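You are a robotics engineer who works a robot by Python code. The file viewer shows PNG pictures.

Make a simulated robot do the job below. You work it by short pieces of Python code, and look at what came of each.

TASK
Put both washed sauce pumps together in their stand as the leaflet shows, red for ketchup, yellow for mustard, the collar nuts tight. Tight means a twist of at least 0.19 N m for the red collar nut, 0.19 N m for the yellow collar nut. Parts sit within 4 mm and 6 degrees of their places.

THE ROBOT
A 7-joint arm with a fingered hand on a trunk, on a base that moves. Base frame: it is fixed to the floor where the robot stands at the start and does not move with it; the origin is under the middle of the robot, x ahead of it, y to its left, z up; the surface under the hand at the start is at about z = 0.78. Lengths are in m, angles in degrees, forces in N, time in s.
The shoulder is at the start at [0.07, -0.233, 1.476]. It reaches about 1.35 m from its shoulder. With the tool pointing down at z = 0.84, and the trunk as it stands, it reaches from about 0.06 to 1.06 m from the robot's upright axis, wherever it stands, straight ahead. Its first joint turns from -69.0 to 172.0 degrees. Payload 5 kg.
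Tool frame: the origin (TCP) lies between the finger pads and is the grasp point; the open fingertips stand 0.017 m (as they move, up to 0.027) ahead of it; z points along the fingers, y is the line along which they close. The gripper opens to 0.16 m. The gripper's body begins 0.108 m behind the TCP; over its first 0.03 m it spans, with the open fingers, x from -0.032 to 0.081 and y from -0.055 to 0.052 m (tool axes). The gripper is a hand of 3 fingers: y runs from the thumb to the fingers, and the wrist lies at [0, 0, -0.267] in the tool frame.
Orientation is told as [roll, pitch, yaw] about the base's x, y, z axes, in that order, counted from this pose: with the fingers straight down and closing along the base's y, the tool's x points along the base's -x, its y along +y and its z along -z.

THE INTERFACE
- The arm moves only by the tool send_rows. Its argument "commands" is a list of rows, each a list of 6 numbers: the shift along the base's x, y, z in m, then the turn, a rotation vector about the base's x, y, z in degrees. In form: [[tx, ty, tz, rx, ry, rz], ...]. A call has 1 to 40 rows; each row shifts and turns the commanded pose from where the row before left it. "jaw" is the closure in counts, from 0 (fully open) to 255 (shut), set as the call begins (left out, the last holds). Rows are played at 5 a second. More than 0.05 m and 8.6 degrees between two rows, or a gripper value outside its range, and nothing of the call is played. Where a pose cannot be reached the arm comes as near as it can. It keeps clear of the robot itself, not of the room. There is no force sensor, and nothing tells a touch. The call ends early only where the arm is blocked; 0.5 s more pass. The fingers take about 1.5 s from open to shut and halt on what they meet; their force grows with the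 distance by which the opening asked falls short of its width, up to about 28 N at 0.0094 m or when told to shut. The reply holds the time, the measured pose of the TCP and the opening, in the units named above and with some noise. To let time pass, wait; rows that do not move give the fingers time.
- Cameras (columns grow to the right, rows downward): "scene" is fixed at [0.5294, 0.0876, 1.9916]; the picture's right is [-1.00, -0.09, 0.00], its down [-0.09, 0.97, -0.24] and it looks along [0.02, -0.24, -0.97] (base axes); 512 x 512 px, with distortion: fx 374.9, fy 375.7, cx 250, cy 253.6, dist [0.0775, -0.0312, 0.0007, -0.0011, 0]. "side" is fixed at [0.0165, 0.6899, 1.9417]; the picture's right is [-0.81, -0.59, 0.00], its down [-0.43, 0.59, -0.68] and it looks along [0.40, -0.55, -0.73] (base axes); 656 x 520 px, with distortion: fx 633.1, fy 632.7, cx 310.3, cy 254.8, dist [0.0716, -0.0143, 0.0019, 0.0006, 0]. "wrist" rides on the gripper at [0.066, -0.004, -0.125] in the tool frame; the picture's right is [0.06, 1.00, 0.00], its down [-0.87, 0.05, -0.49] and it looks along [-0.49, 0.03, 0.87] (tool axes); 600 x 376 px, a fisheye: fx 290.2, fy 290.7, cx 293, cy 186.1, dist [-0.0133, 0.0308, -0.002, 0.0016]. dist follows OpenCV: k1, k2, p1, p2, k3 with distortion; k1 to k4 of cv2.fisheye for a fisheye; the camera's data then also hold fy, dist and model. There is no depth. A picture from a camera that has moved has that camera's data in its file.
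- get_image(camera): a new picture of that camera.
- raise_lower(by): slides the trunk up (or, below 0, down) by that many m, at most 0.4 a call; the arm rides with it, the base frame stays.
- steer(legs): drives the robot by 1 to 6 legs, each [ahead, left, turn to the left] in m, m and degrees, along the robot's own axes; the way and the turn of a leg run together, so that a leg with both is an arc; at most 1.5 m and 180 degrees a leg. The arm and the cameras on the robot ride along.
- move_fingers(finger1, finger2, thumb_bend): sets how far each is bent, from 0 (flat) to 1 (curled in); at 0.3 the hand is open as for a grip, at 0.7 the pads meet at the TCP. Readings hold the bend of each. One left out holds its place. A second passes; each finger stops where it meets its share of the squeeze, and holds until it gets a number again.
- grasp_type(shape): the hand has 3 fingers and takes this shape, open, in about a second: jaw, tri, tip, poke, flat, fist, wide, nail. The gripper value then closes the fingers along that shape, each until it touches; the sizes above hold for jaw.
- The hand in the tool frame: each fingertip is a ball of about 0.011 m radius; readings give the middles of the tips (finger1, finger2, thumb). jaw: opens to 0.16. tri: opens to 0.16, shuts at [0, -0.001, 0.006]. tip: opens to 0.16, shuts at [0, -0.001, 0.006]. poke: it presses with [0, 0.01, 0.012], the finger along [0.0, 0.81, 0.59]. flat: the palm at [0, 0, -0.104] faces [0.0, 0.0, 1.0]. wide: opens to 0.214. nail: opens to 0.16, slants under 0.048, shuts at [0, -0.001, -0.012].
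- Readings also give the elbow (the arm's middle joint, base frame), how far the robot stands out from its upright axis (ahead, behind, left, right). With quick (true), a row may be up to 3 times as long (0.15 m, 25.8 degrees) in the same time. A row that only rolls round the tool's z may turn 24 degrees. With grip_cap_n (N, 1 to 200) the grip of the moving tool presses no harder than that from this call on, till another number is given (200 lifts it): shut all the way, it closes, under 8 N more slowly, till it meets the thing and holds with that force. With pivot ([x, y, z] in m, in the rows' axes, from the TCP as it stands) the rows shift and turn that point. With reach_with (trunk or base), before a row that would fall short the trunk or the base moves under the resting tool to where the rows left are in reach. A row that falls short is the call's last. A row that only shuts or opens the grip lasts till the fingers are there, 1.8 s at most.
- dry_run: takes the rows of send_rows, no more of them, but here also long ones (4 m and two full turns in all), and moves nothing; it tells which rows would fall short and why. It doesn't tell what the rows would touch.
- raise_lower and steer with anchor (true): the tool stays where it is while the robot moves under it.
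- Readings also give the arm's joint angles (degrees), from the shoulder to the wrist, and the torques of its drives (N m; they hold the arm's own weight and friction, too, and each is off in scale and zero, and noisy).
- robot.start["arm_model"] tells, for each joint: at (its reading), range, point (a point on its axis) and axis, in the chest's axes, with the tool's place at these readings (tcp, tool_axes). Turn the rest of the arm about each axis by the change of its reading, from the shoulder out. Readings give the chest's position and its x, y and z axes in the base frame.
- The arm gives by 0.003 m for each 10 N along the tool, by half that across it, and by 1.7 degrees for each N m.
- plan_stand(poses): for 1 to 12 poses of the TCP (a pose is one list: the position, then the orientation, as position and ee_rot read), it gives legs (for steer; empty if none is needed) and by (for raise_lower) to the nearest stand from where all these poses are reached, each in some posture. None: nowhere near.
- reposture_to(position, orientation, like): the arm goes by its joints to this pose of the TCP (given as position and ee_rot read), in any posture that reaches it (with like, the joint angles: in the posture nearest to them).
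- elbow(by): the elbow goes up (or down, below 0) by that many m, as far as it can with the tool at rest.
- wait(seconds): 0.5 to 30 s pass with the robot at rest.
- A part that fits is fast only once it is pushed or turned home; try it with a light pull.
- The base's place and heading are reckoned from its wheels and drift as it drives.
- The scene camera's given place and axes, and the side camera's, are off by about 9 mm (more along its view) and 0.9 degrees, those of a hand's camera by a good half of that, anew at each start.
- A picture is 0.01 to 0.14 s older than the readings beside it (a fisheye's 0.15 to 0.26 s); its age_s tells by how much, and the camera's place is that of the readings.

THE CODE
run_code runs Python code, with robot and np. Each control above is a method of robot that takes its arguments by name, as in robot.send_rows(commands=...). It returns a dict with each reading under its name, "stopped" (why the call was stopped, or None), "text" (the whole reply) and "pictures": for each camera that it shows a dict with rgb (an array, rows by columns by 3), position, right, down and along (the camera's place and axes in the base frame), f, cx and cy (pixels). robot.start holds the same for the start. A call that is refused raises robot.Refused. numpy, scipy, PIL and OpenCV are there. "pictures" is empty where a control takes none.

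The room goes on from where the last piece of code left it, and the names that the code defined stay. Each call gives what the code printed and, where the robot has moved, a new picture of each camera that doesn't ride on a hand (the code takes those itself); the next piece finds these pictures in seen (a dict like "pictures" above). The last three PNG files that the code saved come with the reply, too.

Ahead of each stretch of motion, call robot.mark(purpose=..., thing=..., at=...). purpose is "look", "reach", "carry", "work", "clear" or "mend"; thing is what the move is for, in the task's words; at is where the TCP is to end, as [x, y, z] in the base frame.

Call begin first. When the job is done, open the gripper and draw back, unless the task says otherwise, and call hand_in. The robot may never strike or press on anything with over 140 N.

Request:
begin()

```text
The code runs in /workdir/runs/start0.
t: 0.0
position: [0.4043, -0.5647, 1.1227]
ee_rot: [0.0, 0.0, 0.1]
grip_width: 0.16
shape: jaw
bend: [0.3, 0.3, 0.3]
fingertips: [[0.0156, 0.0898, 0.0074], [-0.015, 0.0903, 0.0063], [-0.0004, -0.091, 0.0048]]
joint angles: [-9.0, 131.1, -26.8, 136.4, -36.8, 5.7, 42.4]
joint torques: [16.33, 34.14, 7.84, -6.21, 0.02, 0.29, -0.28]
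elbow: [0.1592, -0.6684, 1.8228]
trunk travel left (down, up): [-0.866, 0.074]
robot x, y, heading: [-0.0002, -0.0003, 0.0]
stands out: [0.471, 0.28, 0.28, 0.776]
chest position: [0.0034, -0.0091, 1.475]
chest axes: [[1.0, 0.0, -0.0021], [0.0, 1.0, 0.0055], [0.0021, -0.0055, 1.0]]
at 0 s; pictures: scene, side
```

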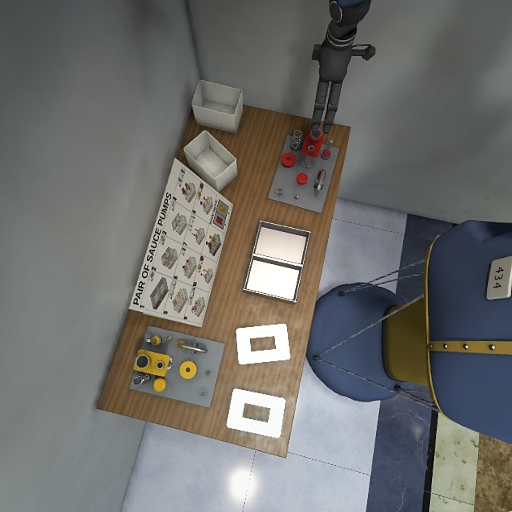

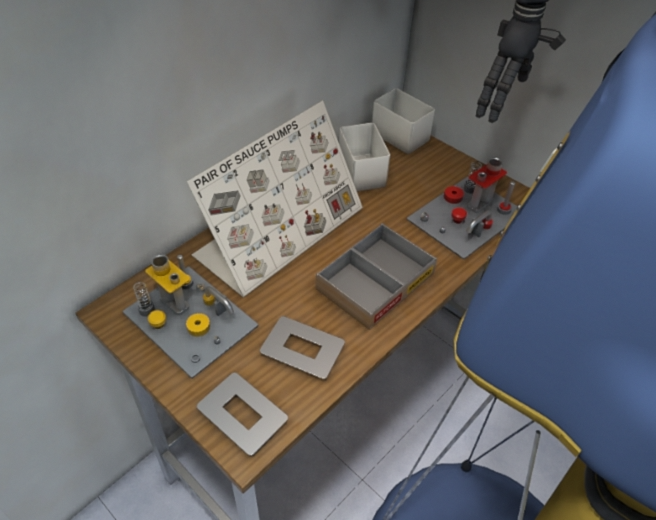

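```python
import cv2, json
from PIL import Image
print(robot.start.keys())
for k,v in robot.start.items():
    if k not in ('pictures','text'): print(k, v)
for c,p in robot.start['pictures'].items():
    print(c,{k:(v if k!='rgb' else v.shape) for k,v in p.items()})
w=robot.get_image(camera='wrist')
print(w.keys()); 
for c,p in w['pictures'].items():
    print(c,{k:(v if k!='rgb' else v.shape) for k,v in p.items()})
def save(name,img,scale=1,box=None):
    if box is not None:
        x0,y0,x1,y1=box; img=img[y0:y1,x0:x1]
    im=cv2.resize(img,None,fx=scale,fy=scale,interpolation=cv2.INTER_CUBIC)
    Image.fromarray(im).save(name)
P0=robot.start['pictures']
save('a.png',P0['side']['rgb'],5,(170,90,380,310))
save('b.png',P0['scene']['rgb'],4,(90,70,360,470))
save('c.png',w['pictures']['wrist']['rgb'],2)
```

```text
dict_keys(['stopped', 'text', 't', 'position', 'ee_rot', 'grip_width', 'shape', 'bend', 'fingertips', 'joint angles', 'joint torques', 'elbow', 'trunk travel left (down, up)', 'robot x, y, heading', 'stands out', 'chest position', 'chest axes', 'pictures', 'arm_model'])
stopped None
t 0.0
position [0.4043, -0.5647, 1.1227]
ee_rot [0.0, 0.0, 0.1]
grip_width 0.16
shape jaw
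bend [0.3, 0.3, 0.3]
fingertips [[0.0156, 0.0898, 0.0074], [-0.015, 0.0903, 0.0063], [-0.0004, -0.091, 0.0048]]
joint angles [-9.0, 131.1, -26.8, 136.4, -36.8, 5.7, 42.4]
joint torques [16.33, 34.14, 7.84, -6.21, 0.02, 0.29, -0.28]
elbow [0.1592, -0.6684, 1.8228]
trunk travel left (down, up) [-0.866, 0.074]
robot x, y, heading [-0.0002, -0.0003, 0.0]
stands out [0.471, 0.28, 0.28, 0.776]
chest position [0.0034, -0.0091, 1.475]
chest axes [[1.0, 0.0, -0.0021], [0.0, 1.0, 0.0055], [0.0021, -0.0055, 1.0]]
arm_model {'at': [-9.02, 131.11, -26.8, 136.42, -36.76, 5.68, 42.43], 'range': [[-66.0, 170.0], [-23.0, 147.0], [-147.0, 147.0], [2.0, 144.0], [-84.0, 84.0], [-115.0, 115.0], [-172.0, 172.0]], 'point': [[0.0669, -0.1371, 0.0014], [0.0669, -0.2251, 0.0019], [0.0841, -0.3514, 0.1121], [0.1553, -0.6575, 0.3512], [0.3918, -0.5422, 0.0164], [0.3984, -0.55, -0.0772], [0.3986, -0.5505, -0.1322]], 'axis': [[0.0, -1.0, 0.0055], [-0.988, 0.0009, 0.1548], [0.1017, -0.7499, 0.6537], [0.5495, 0.5901, 0.5914], [0.6708, -0.7336, 0.1086], [0.7383, 0.6745, -0.0044], [0.0034, -0.0102, -0.9999]], 'slides': [False, False, False, False, False, False, False], 'tcp': [0.3993, -0.5527, -0.344], 'tool_axes': [[-1.0, 0.0003, -0.0034], [0.0003, 0.9999, -0.0102], [0.0034, -0.0102, -0.9999]]}
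scene {'position': array([0.5294, 0.0876, 1.9916]), 'right': array([-0.9958, -0.0912,  0.    ]), 'down': array([-0.0885,  0.9661, -0.2424]), 'along': array([ 0.0221, -0.2413, -0.9702]), 'f': 374.9, 'cx': 250.0, 'cy': 253.6, 'fy': 375.7, 'dist': array([ 0.0775, -0.0312,  0.0007, -0.0011,  0.    ]), 'model': 'radial', 'age_s': 0.05, 'rgb': (512, 512, 3)}
wrist {'position': array([ 0.3365, -0.5705,  1.2466]), 'right': array([-6.030e-02,  9.982e-01, -4.000e-04]), 'down': array([0.87  , 0.0527, 0.4903]), 'along': array([ 0.4894,  0.0292, -0.8716]), 'f': 290.2, 'cx': 293.0, 'cy': 186.1, 'fy': 290.7, 'dist': array([-0.0133,  0.0308, -0.002 ,  0.0016]), 'model': 'fisheye', 'age_s': 0.224, 'rgb': (376, 600, 3)}
side {'position': array([0.0165, 0.6899, 1.9417]), 'right': array([-0.806 , -0.5919,  0.    ]), 'down': array([-0.4331,  0.5899, -0.6815]), 'along': array([ 0.4034, -0.5493, -0.7318]), 'f': 633.1, 'cx': 310.3, 'cy': 254.8, 'fy': 632.7, 'dist': array([ 0.0716, -0.0143,  0.0019,  0.0006,  0.    ]), 'model': 'radial', 'age_s': 0.068, 'rgb': (520, 656, 3)}
dict_keys(['stopped', 'text', 'taken', 'pictures'])
wrist {'position': array([ 0.3365, -0.5705,  1.2466]), 'right': array([-6.030e-02,  9.982e-01, -4.000e-04]), 'down': array([0.87  , 0.0527, 0.4903]), 'along': array([ 0.4894,  0.0292, -0.8716]), 'f': 290.2, 'cx': 293.0, 'cy': 186.1, 'fy': 290.7, 'dist': array([-0.0133,  0.0308, -0.002 ,  0.0016]), 'model': 'fisheye', 'age_s': 0.224, 'rgb': (376, 600, 3)}
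at 0 s; pictures: a.png, b.png, c.png
```

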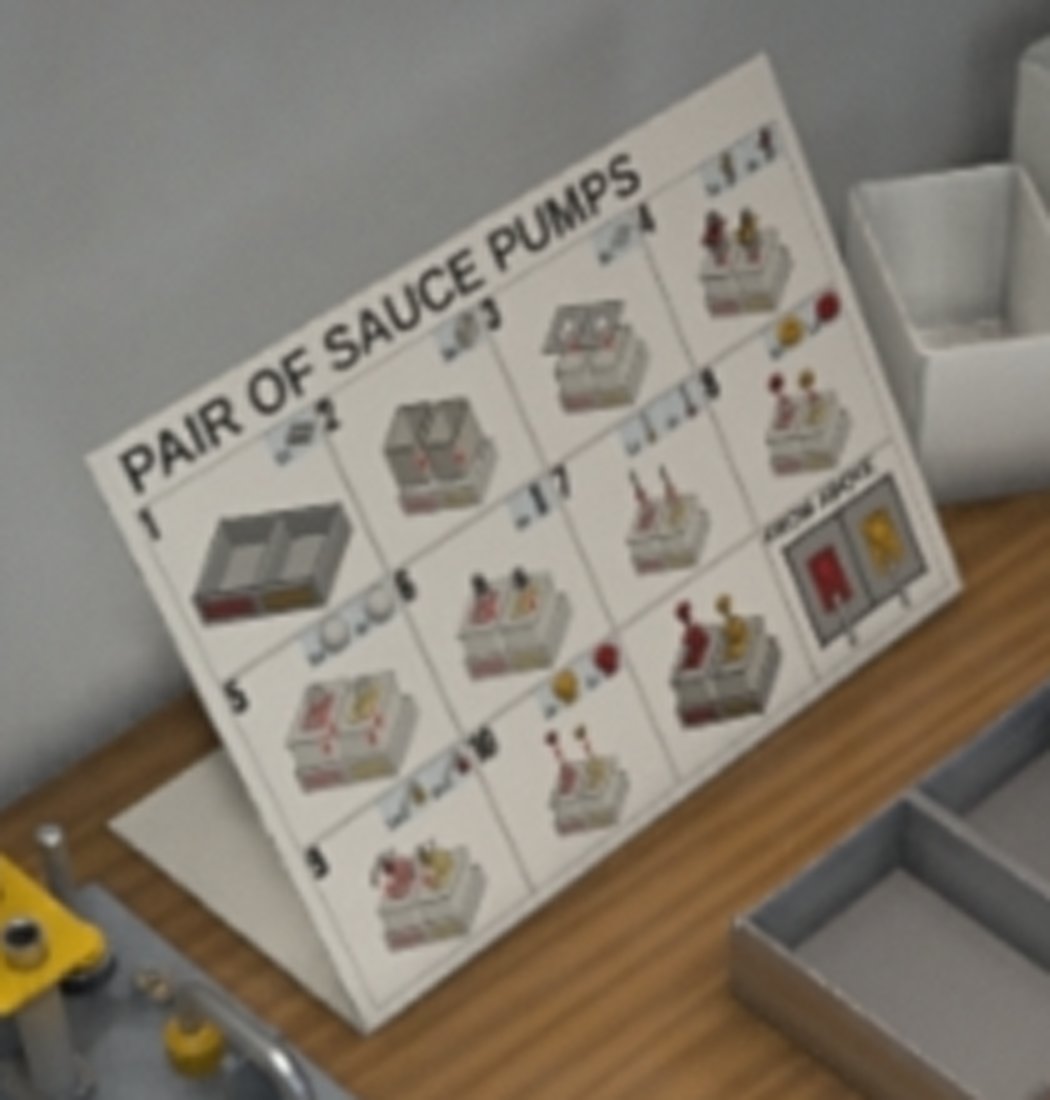

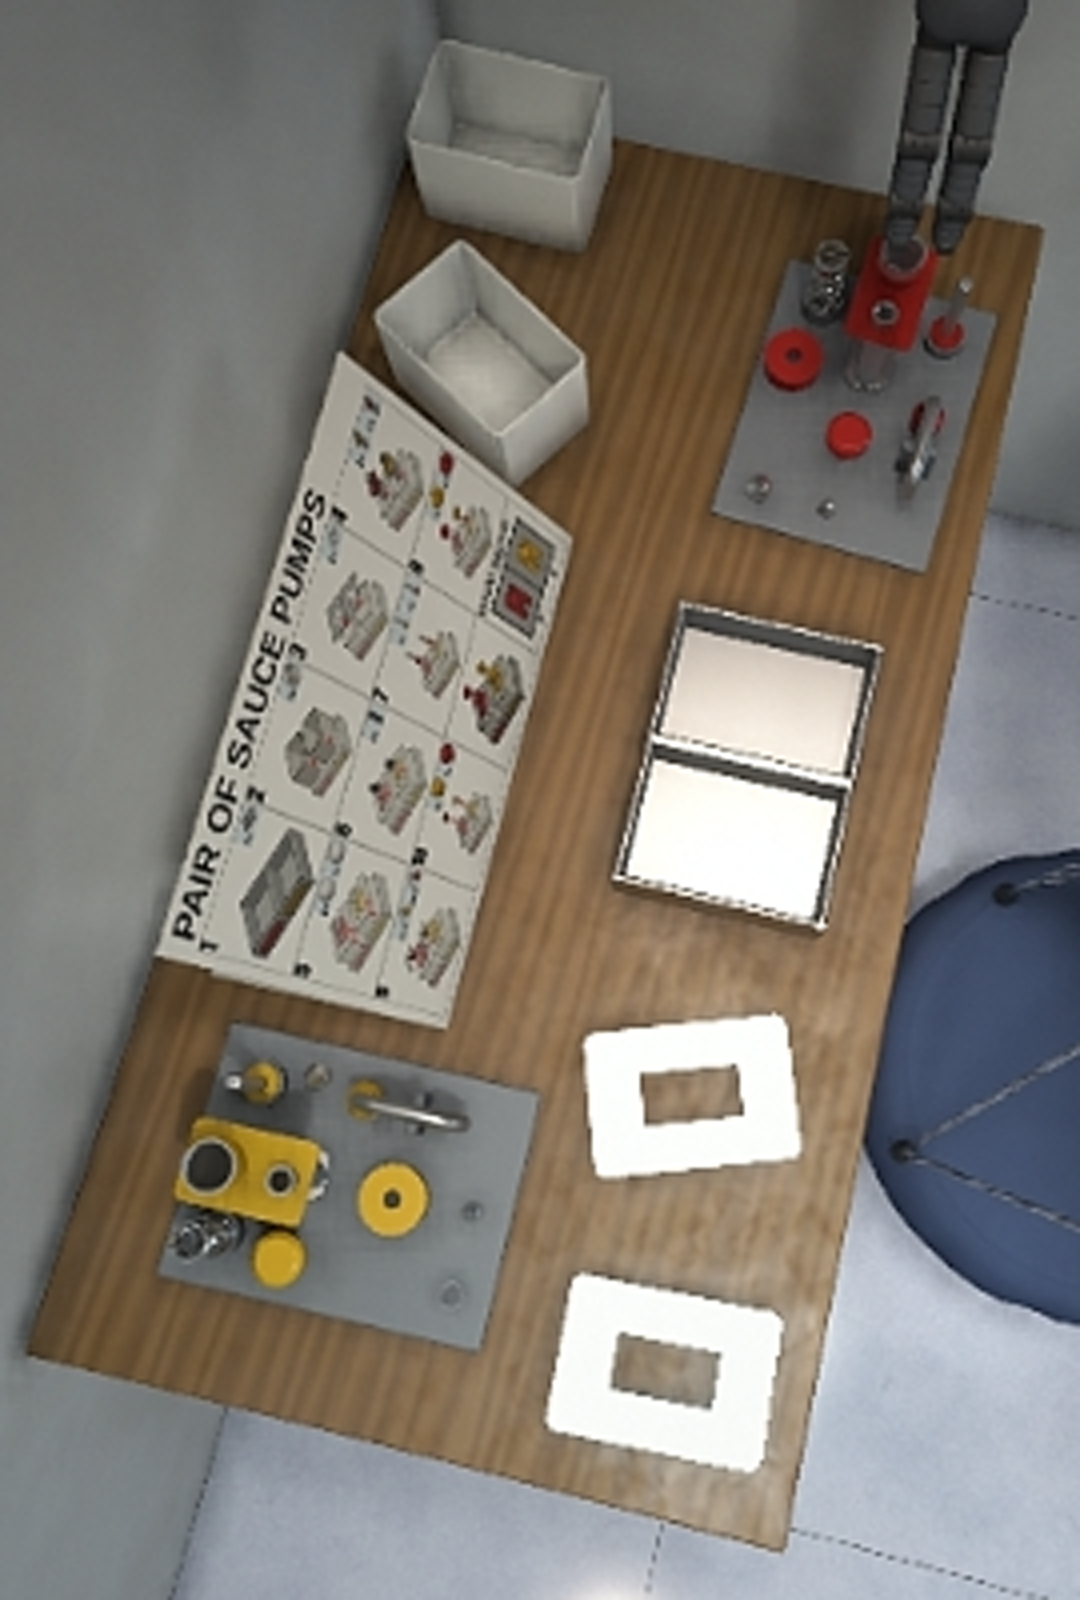

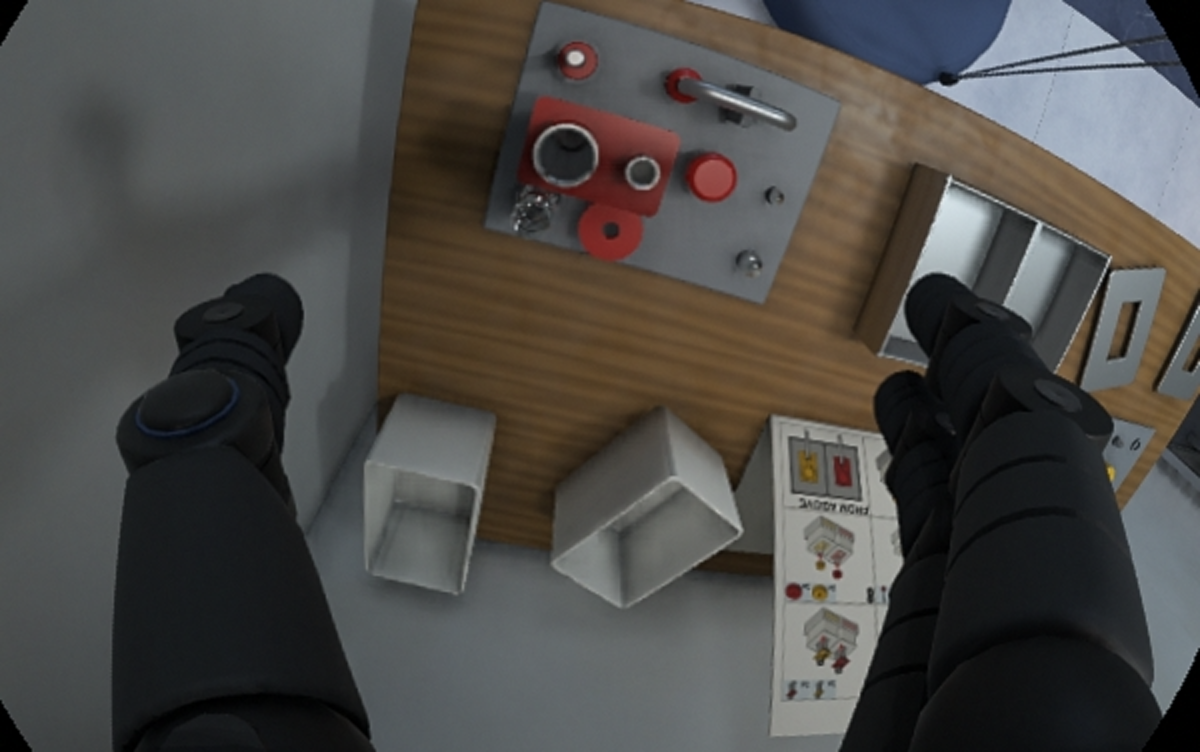

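```python
from scipy.spatial.transform import Rotation as Rot
def grab(cam,n=1):
    ims=[];p=None
    for i in range(n):
        p=robot.get_image(camera=cam)['pictures'][cam]; ims.append(p['rgb'].astype(np.float32))
    p=dict(p); p['rgb']=np.clip(np.mean(ims,0)+.5,0,255).astype(np.uint8); return p
def Kof(p): return np.array([[p['f'],0,p['cx']],[0,p['fy'],p['cy']],[0,0,1.]])
def Rof(p):
    R=np.array([p['right'],p['down'],p['along']],float).T
    u,s,vt=np.linalg.svd(R); return u@vt
def ray(p,uv):
    uv=np.array(uv,float).reshape(-1,1,2)
    if p['model']=='fisheye': n=cv2.fisheye.undistortPoints(uv,Kof(p),np.array(p['dist'],float))
    else: n=cv2.undistortPoints(uv,Kof(p),np.array(p['dist'],float))
    n=n.reshape(-1,2); d=np.c_[n,np.ones(len(n))]@Rof(p).T
    return d/np.linalg.norm(d,axis=1,keepdims=True)
def proj(p,X):
    X=np.array(X,float).reshape(-1,3); c=(X-p['position'])@Rof(p)
    if p['model']=='fisheye':
        r=np.hypot(c[:,0],c[:,1]); th=np.arctan2(r,c[:,2]); k=p['dist']
        td=th*(1+k[0]*th**2+k[1]*th**4+k[2]*th**6+k[3]*th**8); s=td/np.maximum(r,1e-12)
        return np.c_[p['f']*c[:,0]*s+p['cx'],p['fy']*c[:,1]*s+p['cy']]
    x=c[:,0]/c[:,2]; y=c[:,1]/c[:,2]; k1,k2,p1,p2,k3=p['dist']; r2=x*x+y*y
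    rad=1+k1*r2+k2*r2**2+k3*r2**3
    xd=x*rad+2*p1*x*y+p2*(r2+2*x*x); yd=y*rad+p1*(r2+2*y*y)+2*p2*x*y
    return np.c_[p['f']*xd+p['cx'],p['fy']*yd+p['cy']]
def onz(p,uv,z):
    d=ray(p,uv); t=(z-p['position'][2])/d[:,2]; return p['position']+d*t[:,None]
def tri(obs):
    A=np.zeros((3,3));b=np.zeros(3);L=[]
    for p,uv in obs:
        d=ray(p,uv)[0]; M=np.eye(3)-np.outer(d,d); A+=M;b+=M@p['position'];L.append((M,p['position']))
    X=np.linalg.solve(A,b); return X,[round(float(np.linalg.norm(M@(X-o))),4) for M,o in L]
def crop(name,p,box,scale,gamma=1.0,step=10):
    img=p['rgb'] if isinstance(p,dict) else p
    x0,y0,x1,y1=box
    x0=max(x0,0);y0=max(y0,0);x1=min(x1,img.shape[1]);y1=min(y1,img.shape[0])
    im=cv2.resize(img[y0:y1,x0:x1],None,fx=scale,fy=scale,interpolation=cv2.INTER_CUBIC)
    if gamma!=1: im=(255*(im/255.)**gamma).astype(np.uint8)
    im=np.ascontiguousarray(im)
    if step:
        for x in range((x0+step-1)//step*step,x1,step):
            X=int((x-x0+.5)*scale); cv2.line(im,(X,0),(X,8),(0,255,255),1); cv2.putText(im,str(x),(X-12,20),0,.38,(0,255,255),1)
        for y in range((y0+step-1)//step*step,y1,step):
            Y=int((y-y0+.5)*scale); cv2.line(im,(0,Y),(8,Y),(0,255,255),1); cv2.putText(im,str(y),(10,Y+4),0,.38,(0,255,255),1)
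    if name: Image.fromarray(im).save(name)
    return im
S0=grab('scene',8); D0=grab('side',8); W0=grab('wrist',8)
crop('a.png',D0,(110,240,270,390),7)
crop('b.png',D0,(395,145,535,270),8)
crop('c.png',W0,(230,0,430,160),6)
```

```text
at 0 s; pictures: a.png, b.png, c.png
```

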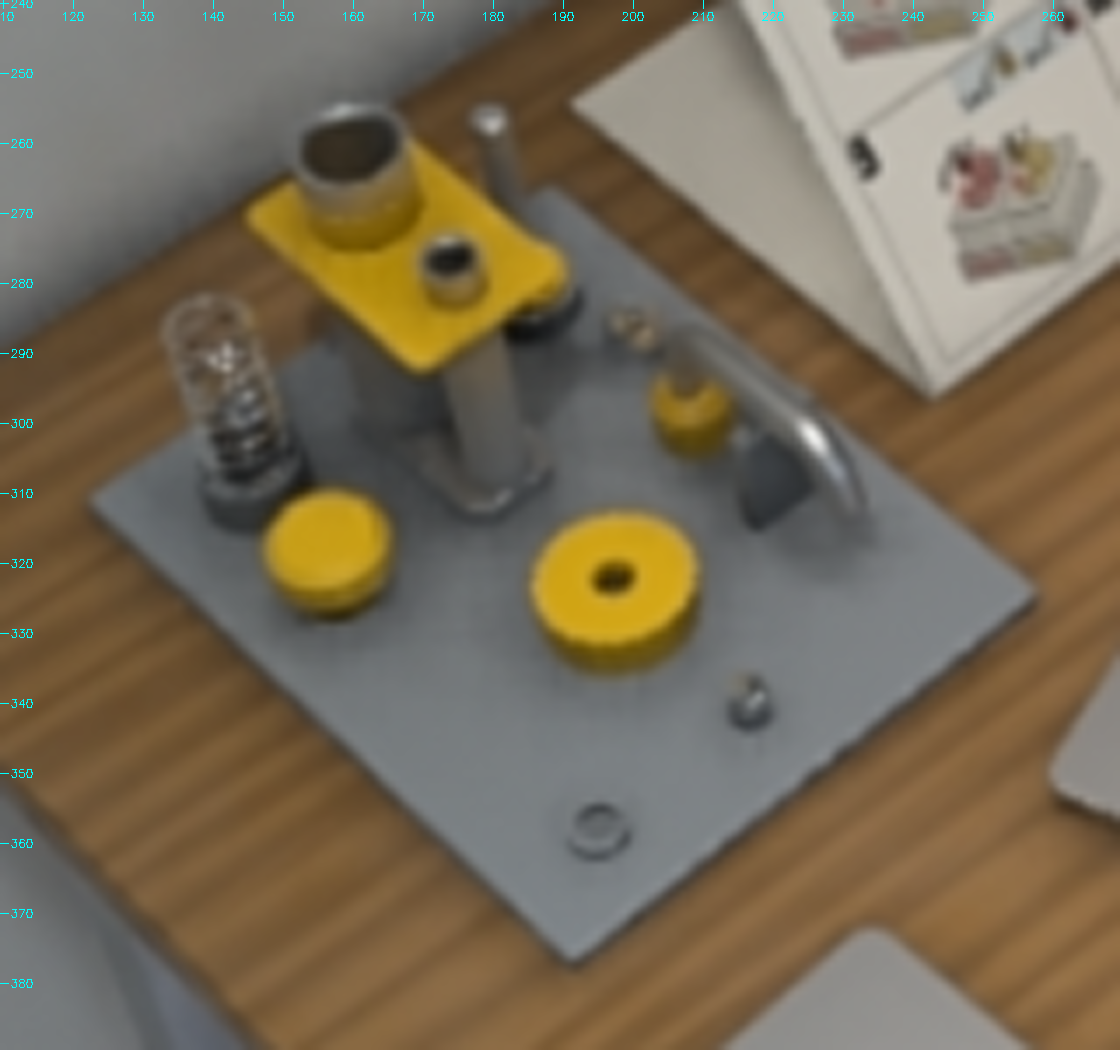

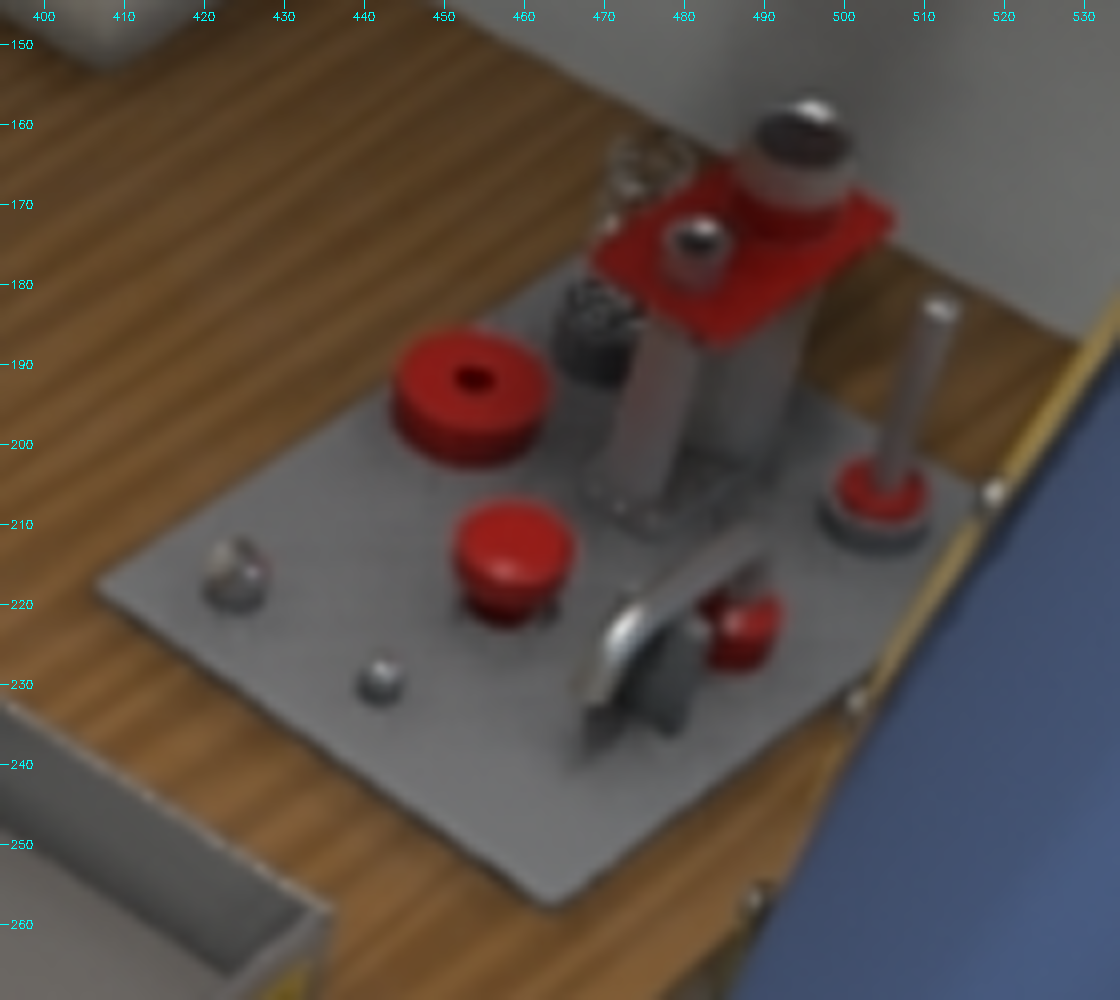

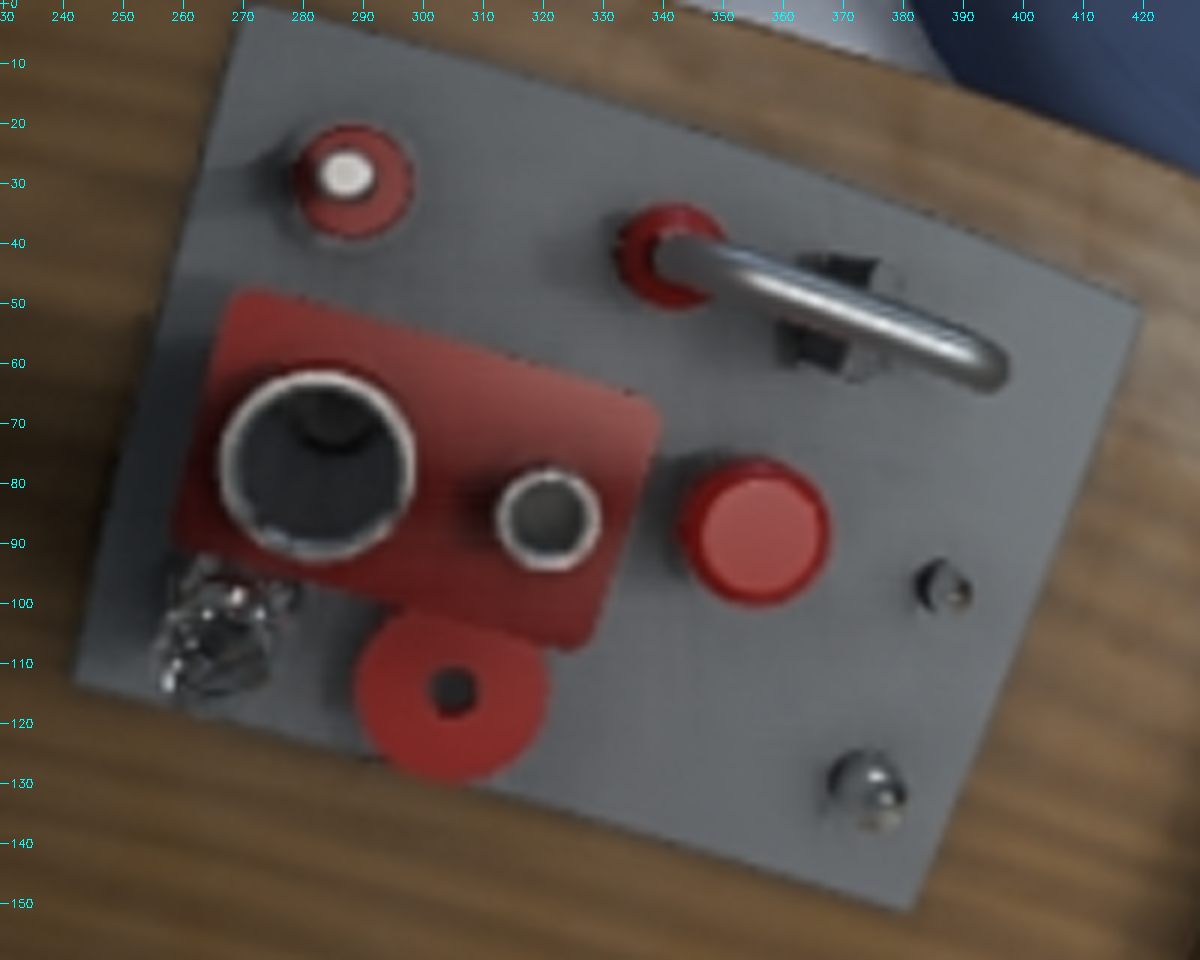

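```python
crop('a.png',D0,(305,75,455,200),7)
crop('b.png',S0,(170,70,290,200),8)
crop('c.png',W0,(165,185,400,315),5)
```

```text
at 0 s; pictures: a.png, b.png, c.png
```

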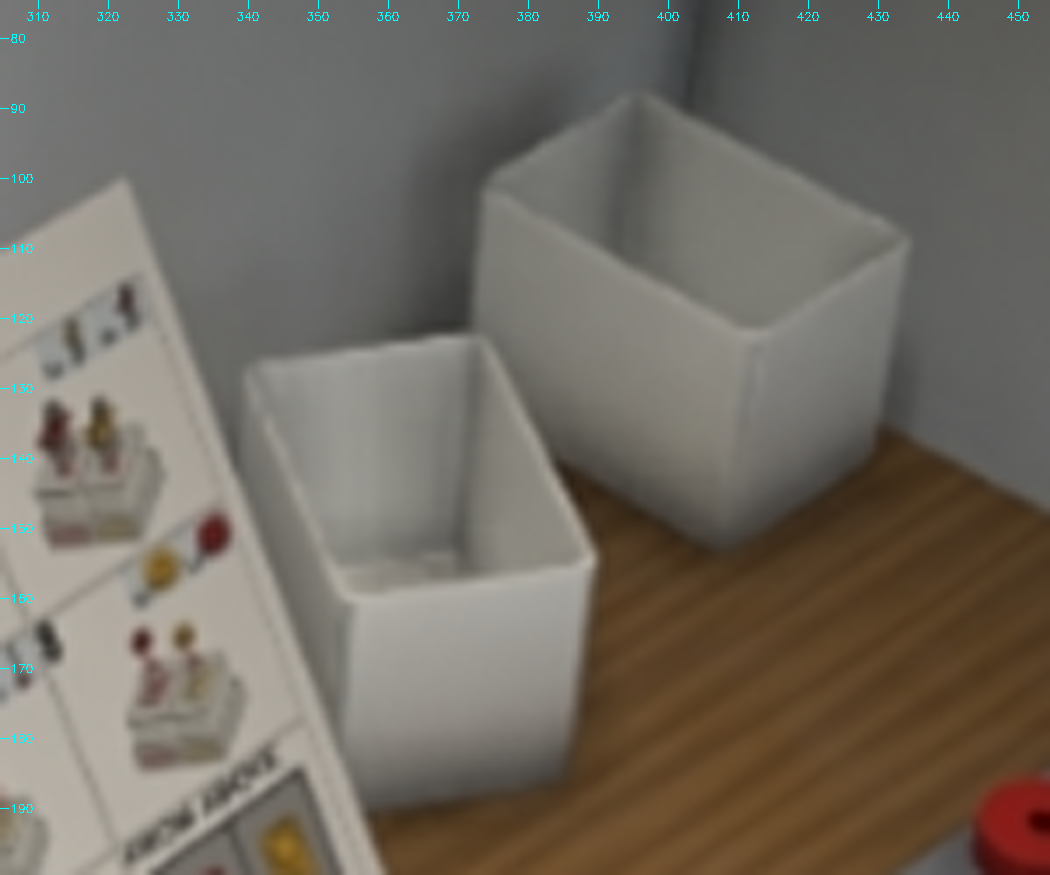

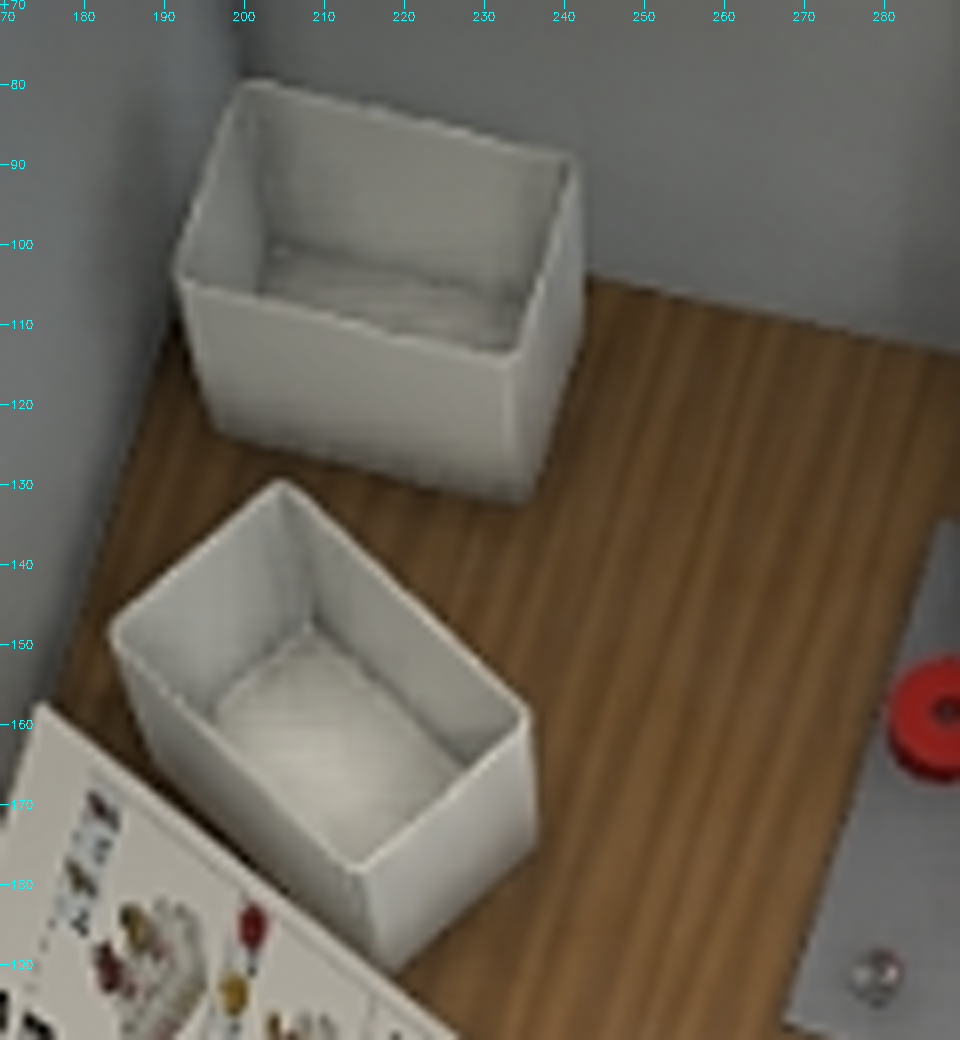

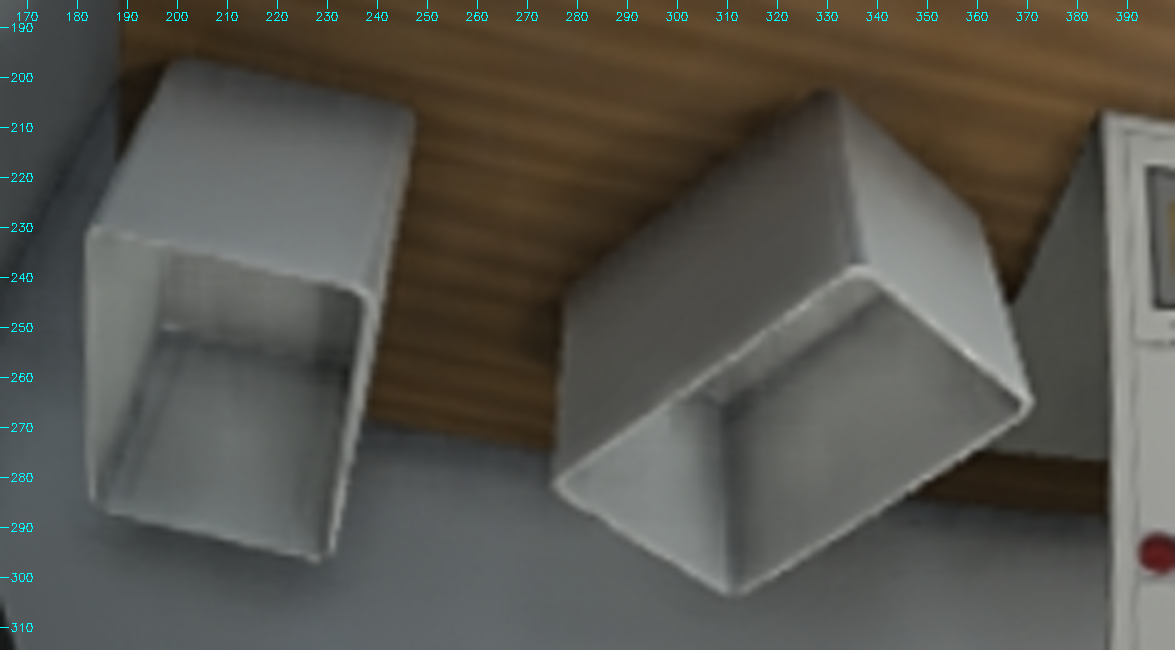

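```python
crop('a.png',D0,(300,215,450,340),7)
crop('b.png',S0,(215,205,335,325),8)
crop('c.png',D0,(185,305,355,465),6)
```

```text
at 0 s; pictures: a.png, b.png, c.png
```

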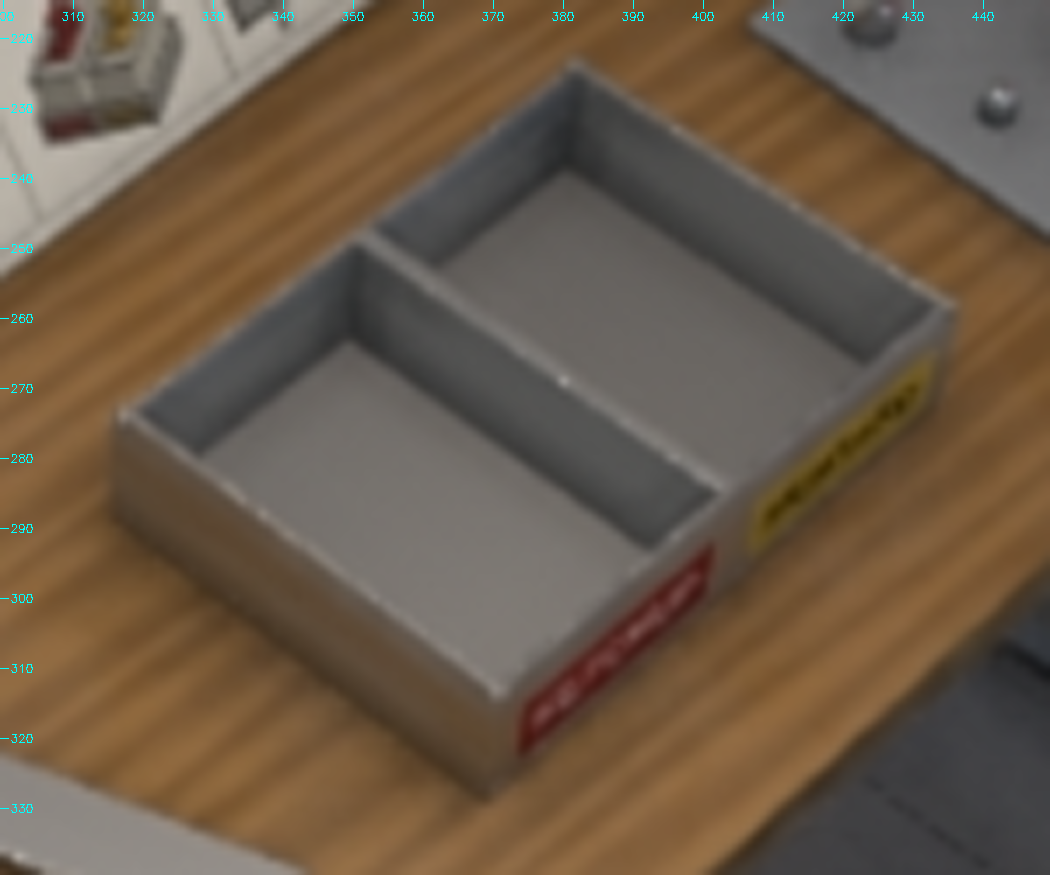

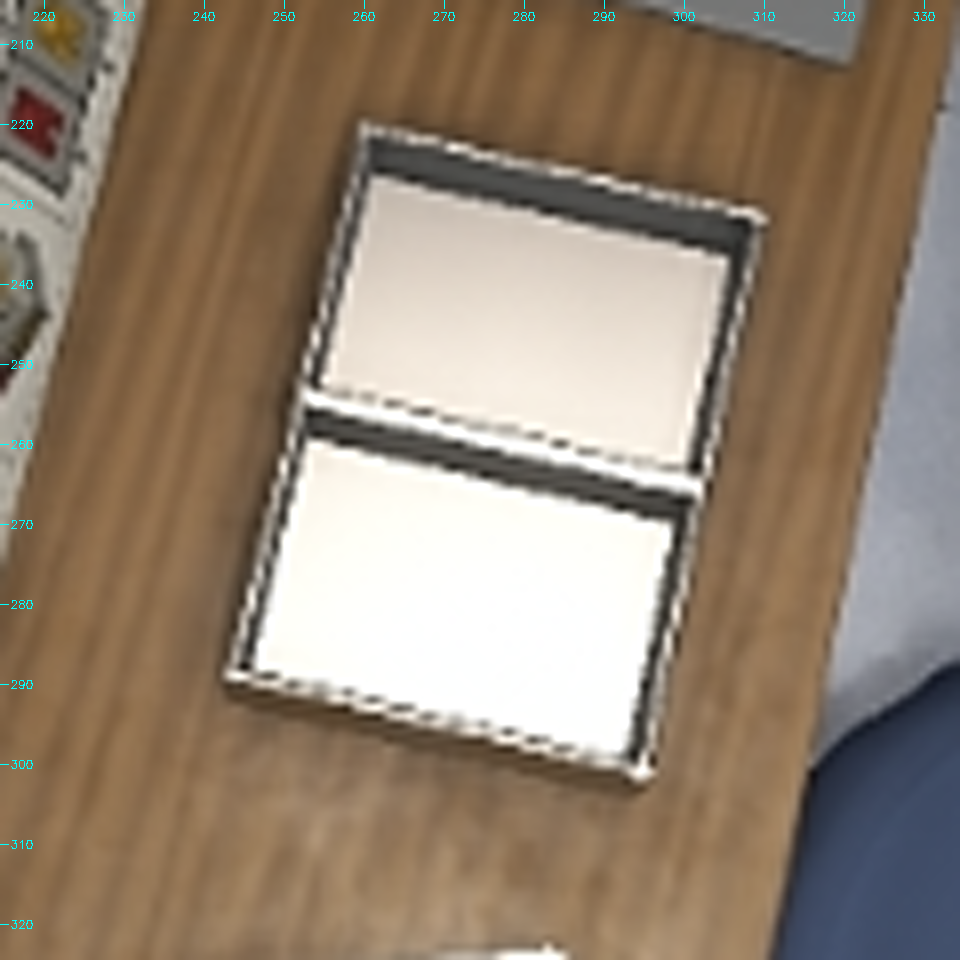

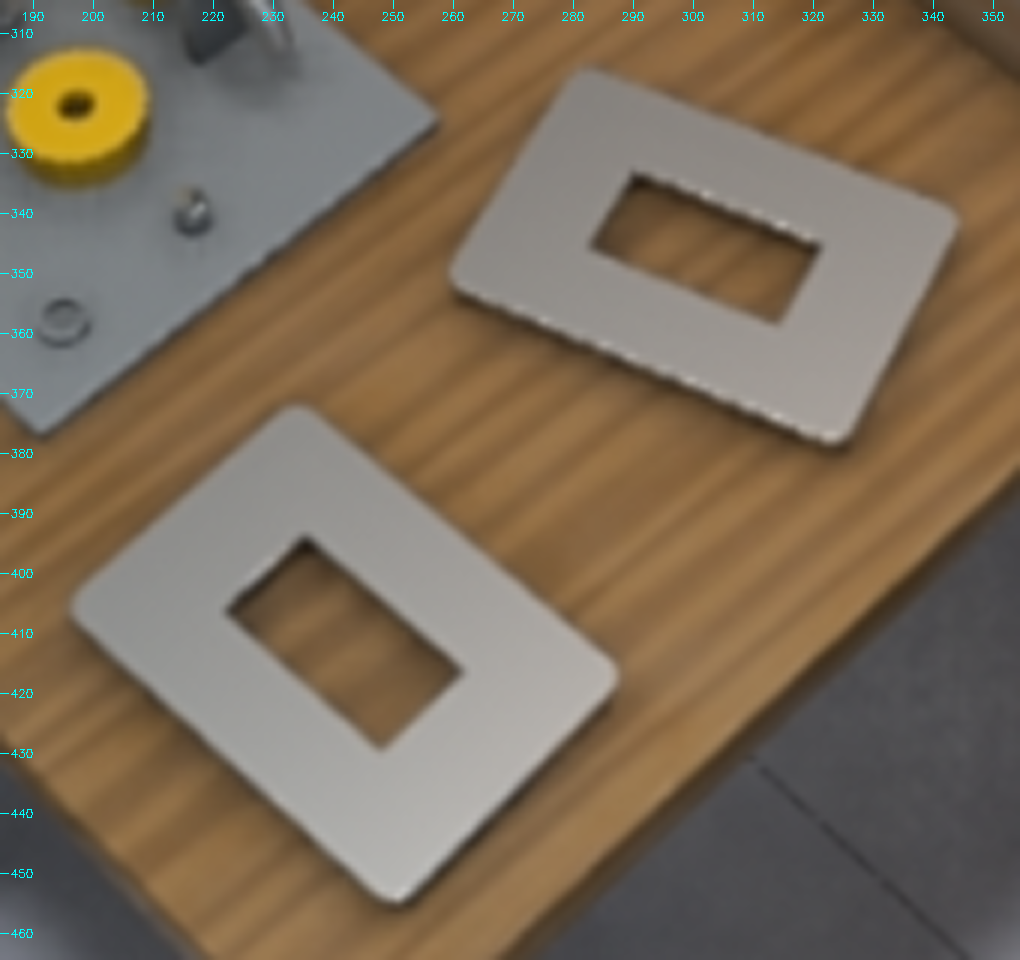

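```python
crop('a.png',S0,(90,305,300,470),6)
crop('b.png',S0,(255,110,360,220),9)
crop('c.png',W0,(380,60,600,260),5)
```

```text
at 0 s; pictures: a.png, b.png, c.png
```

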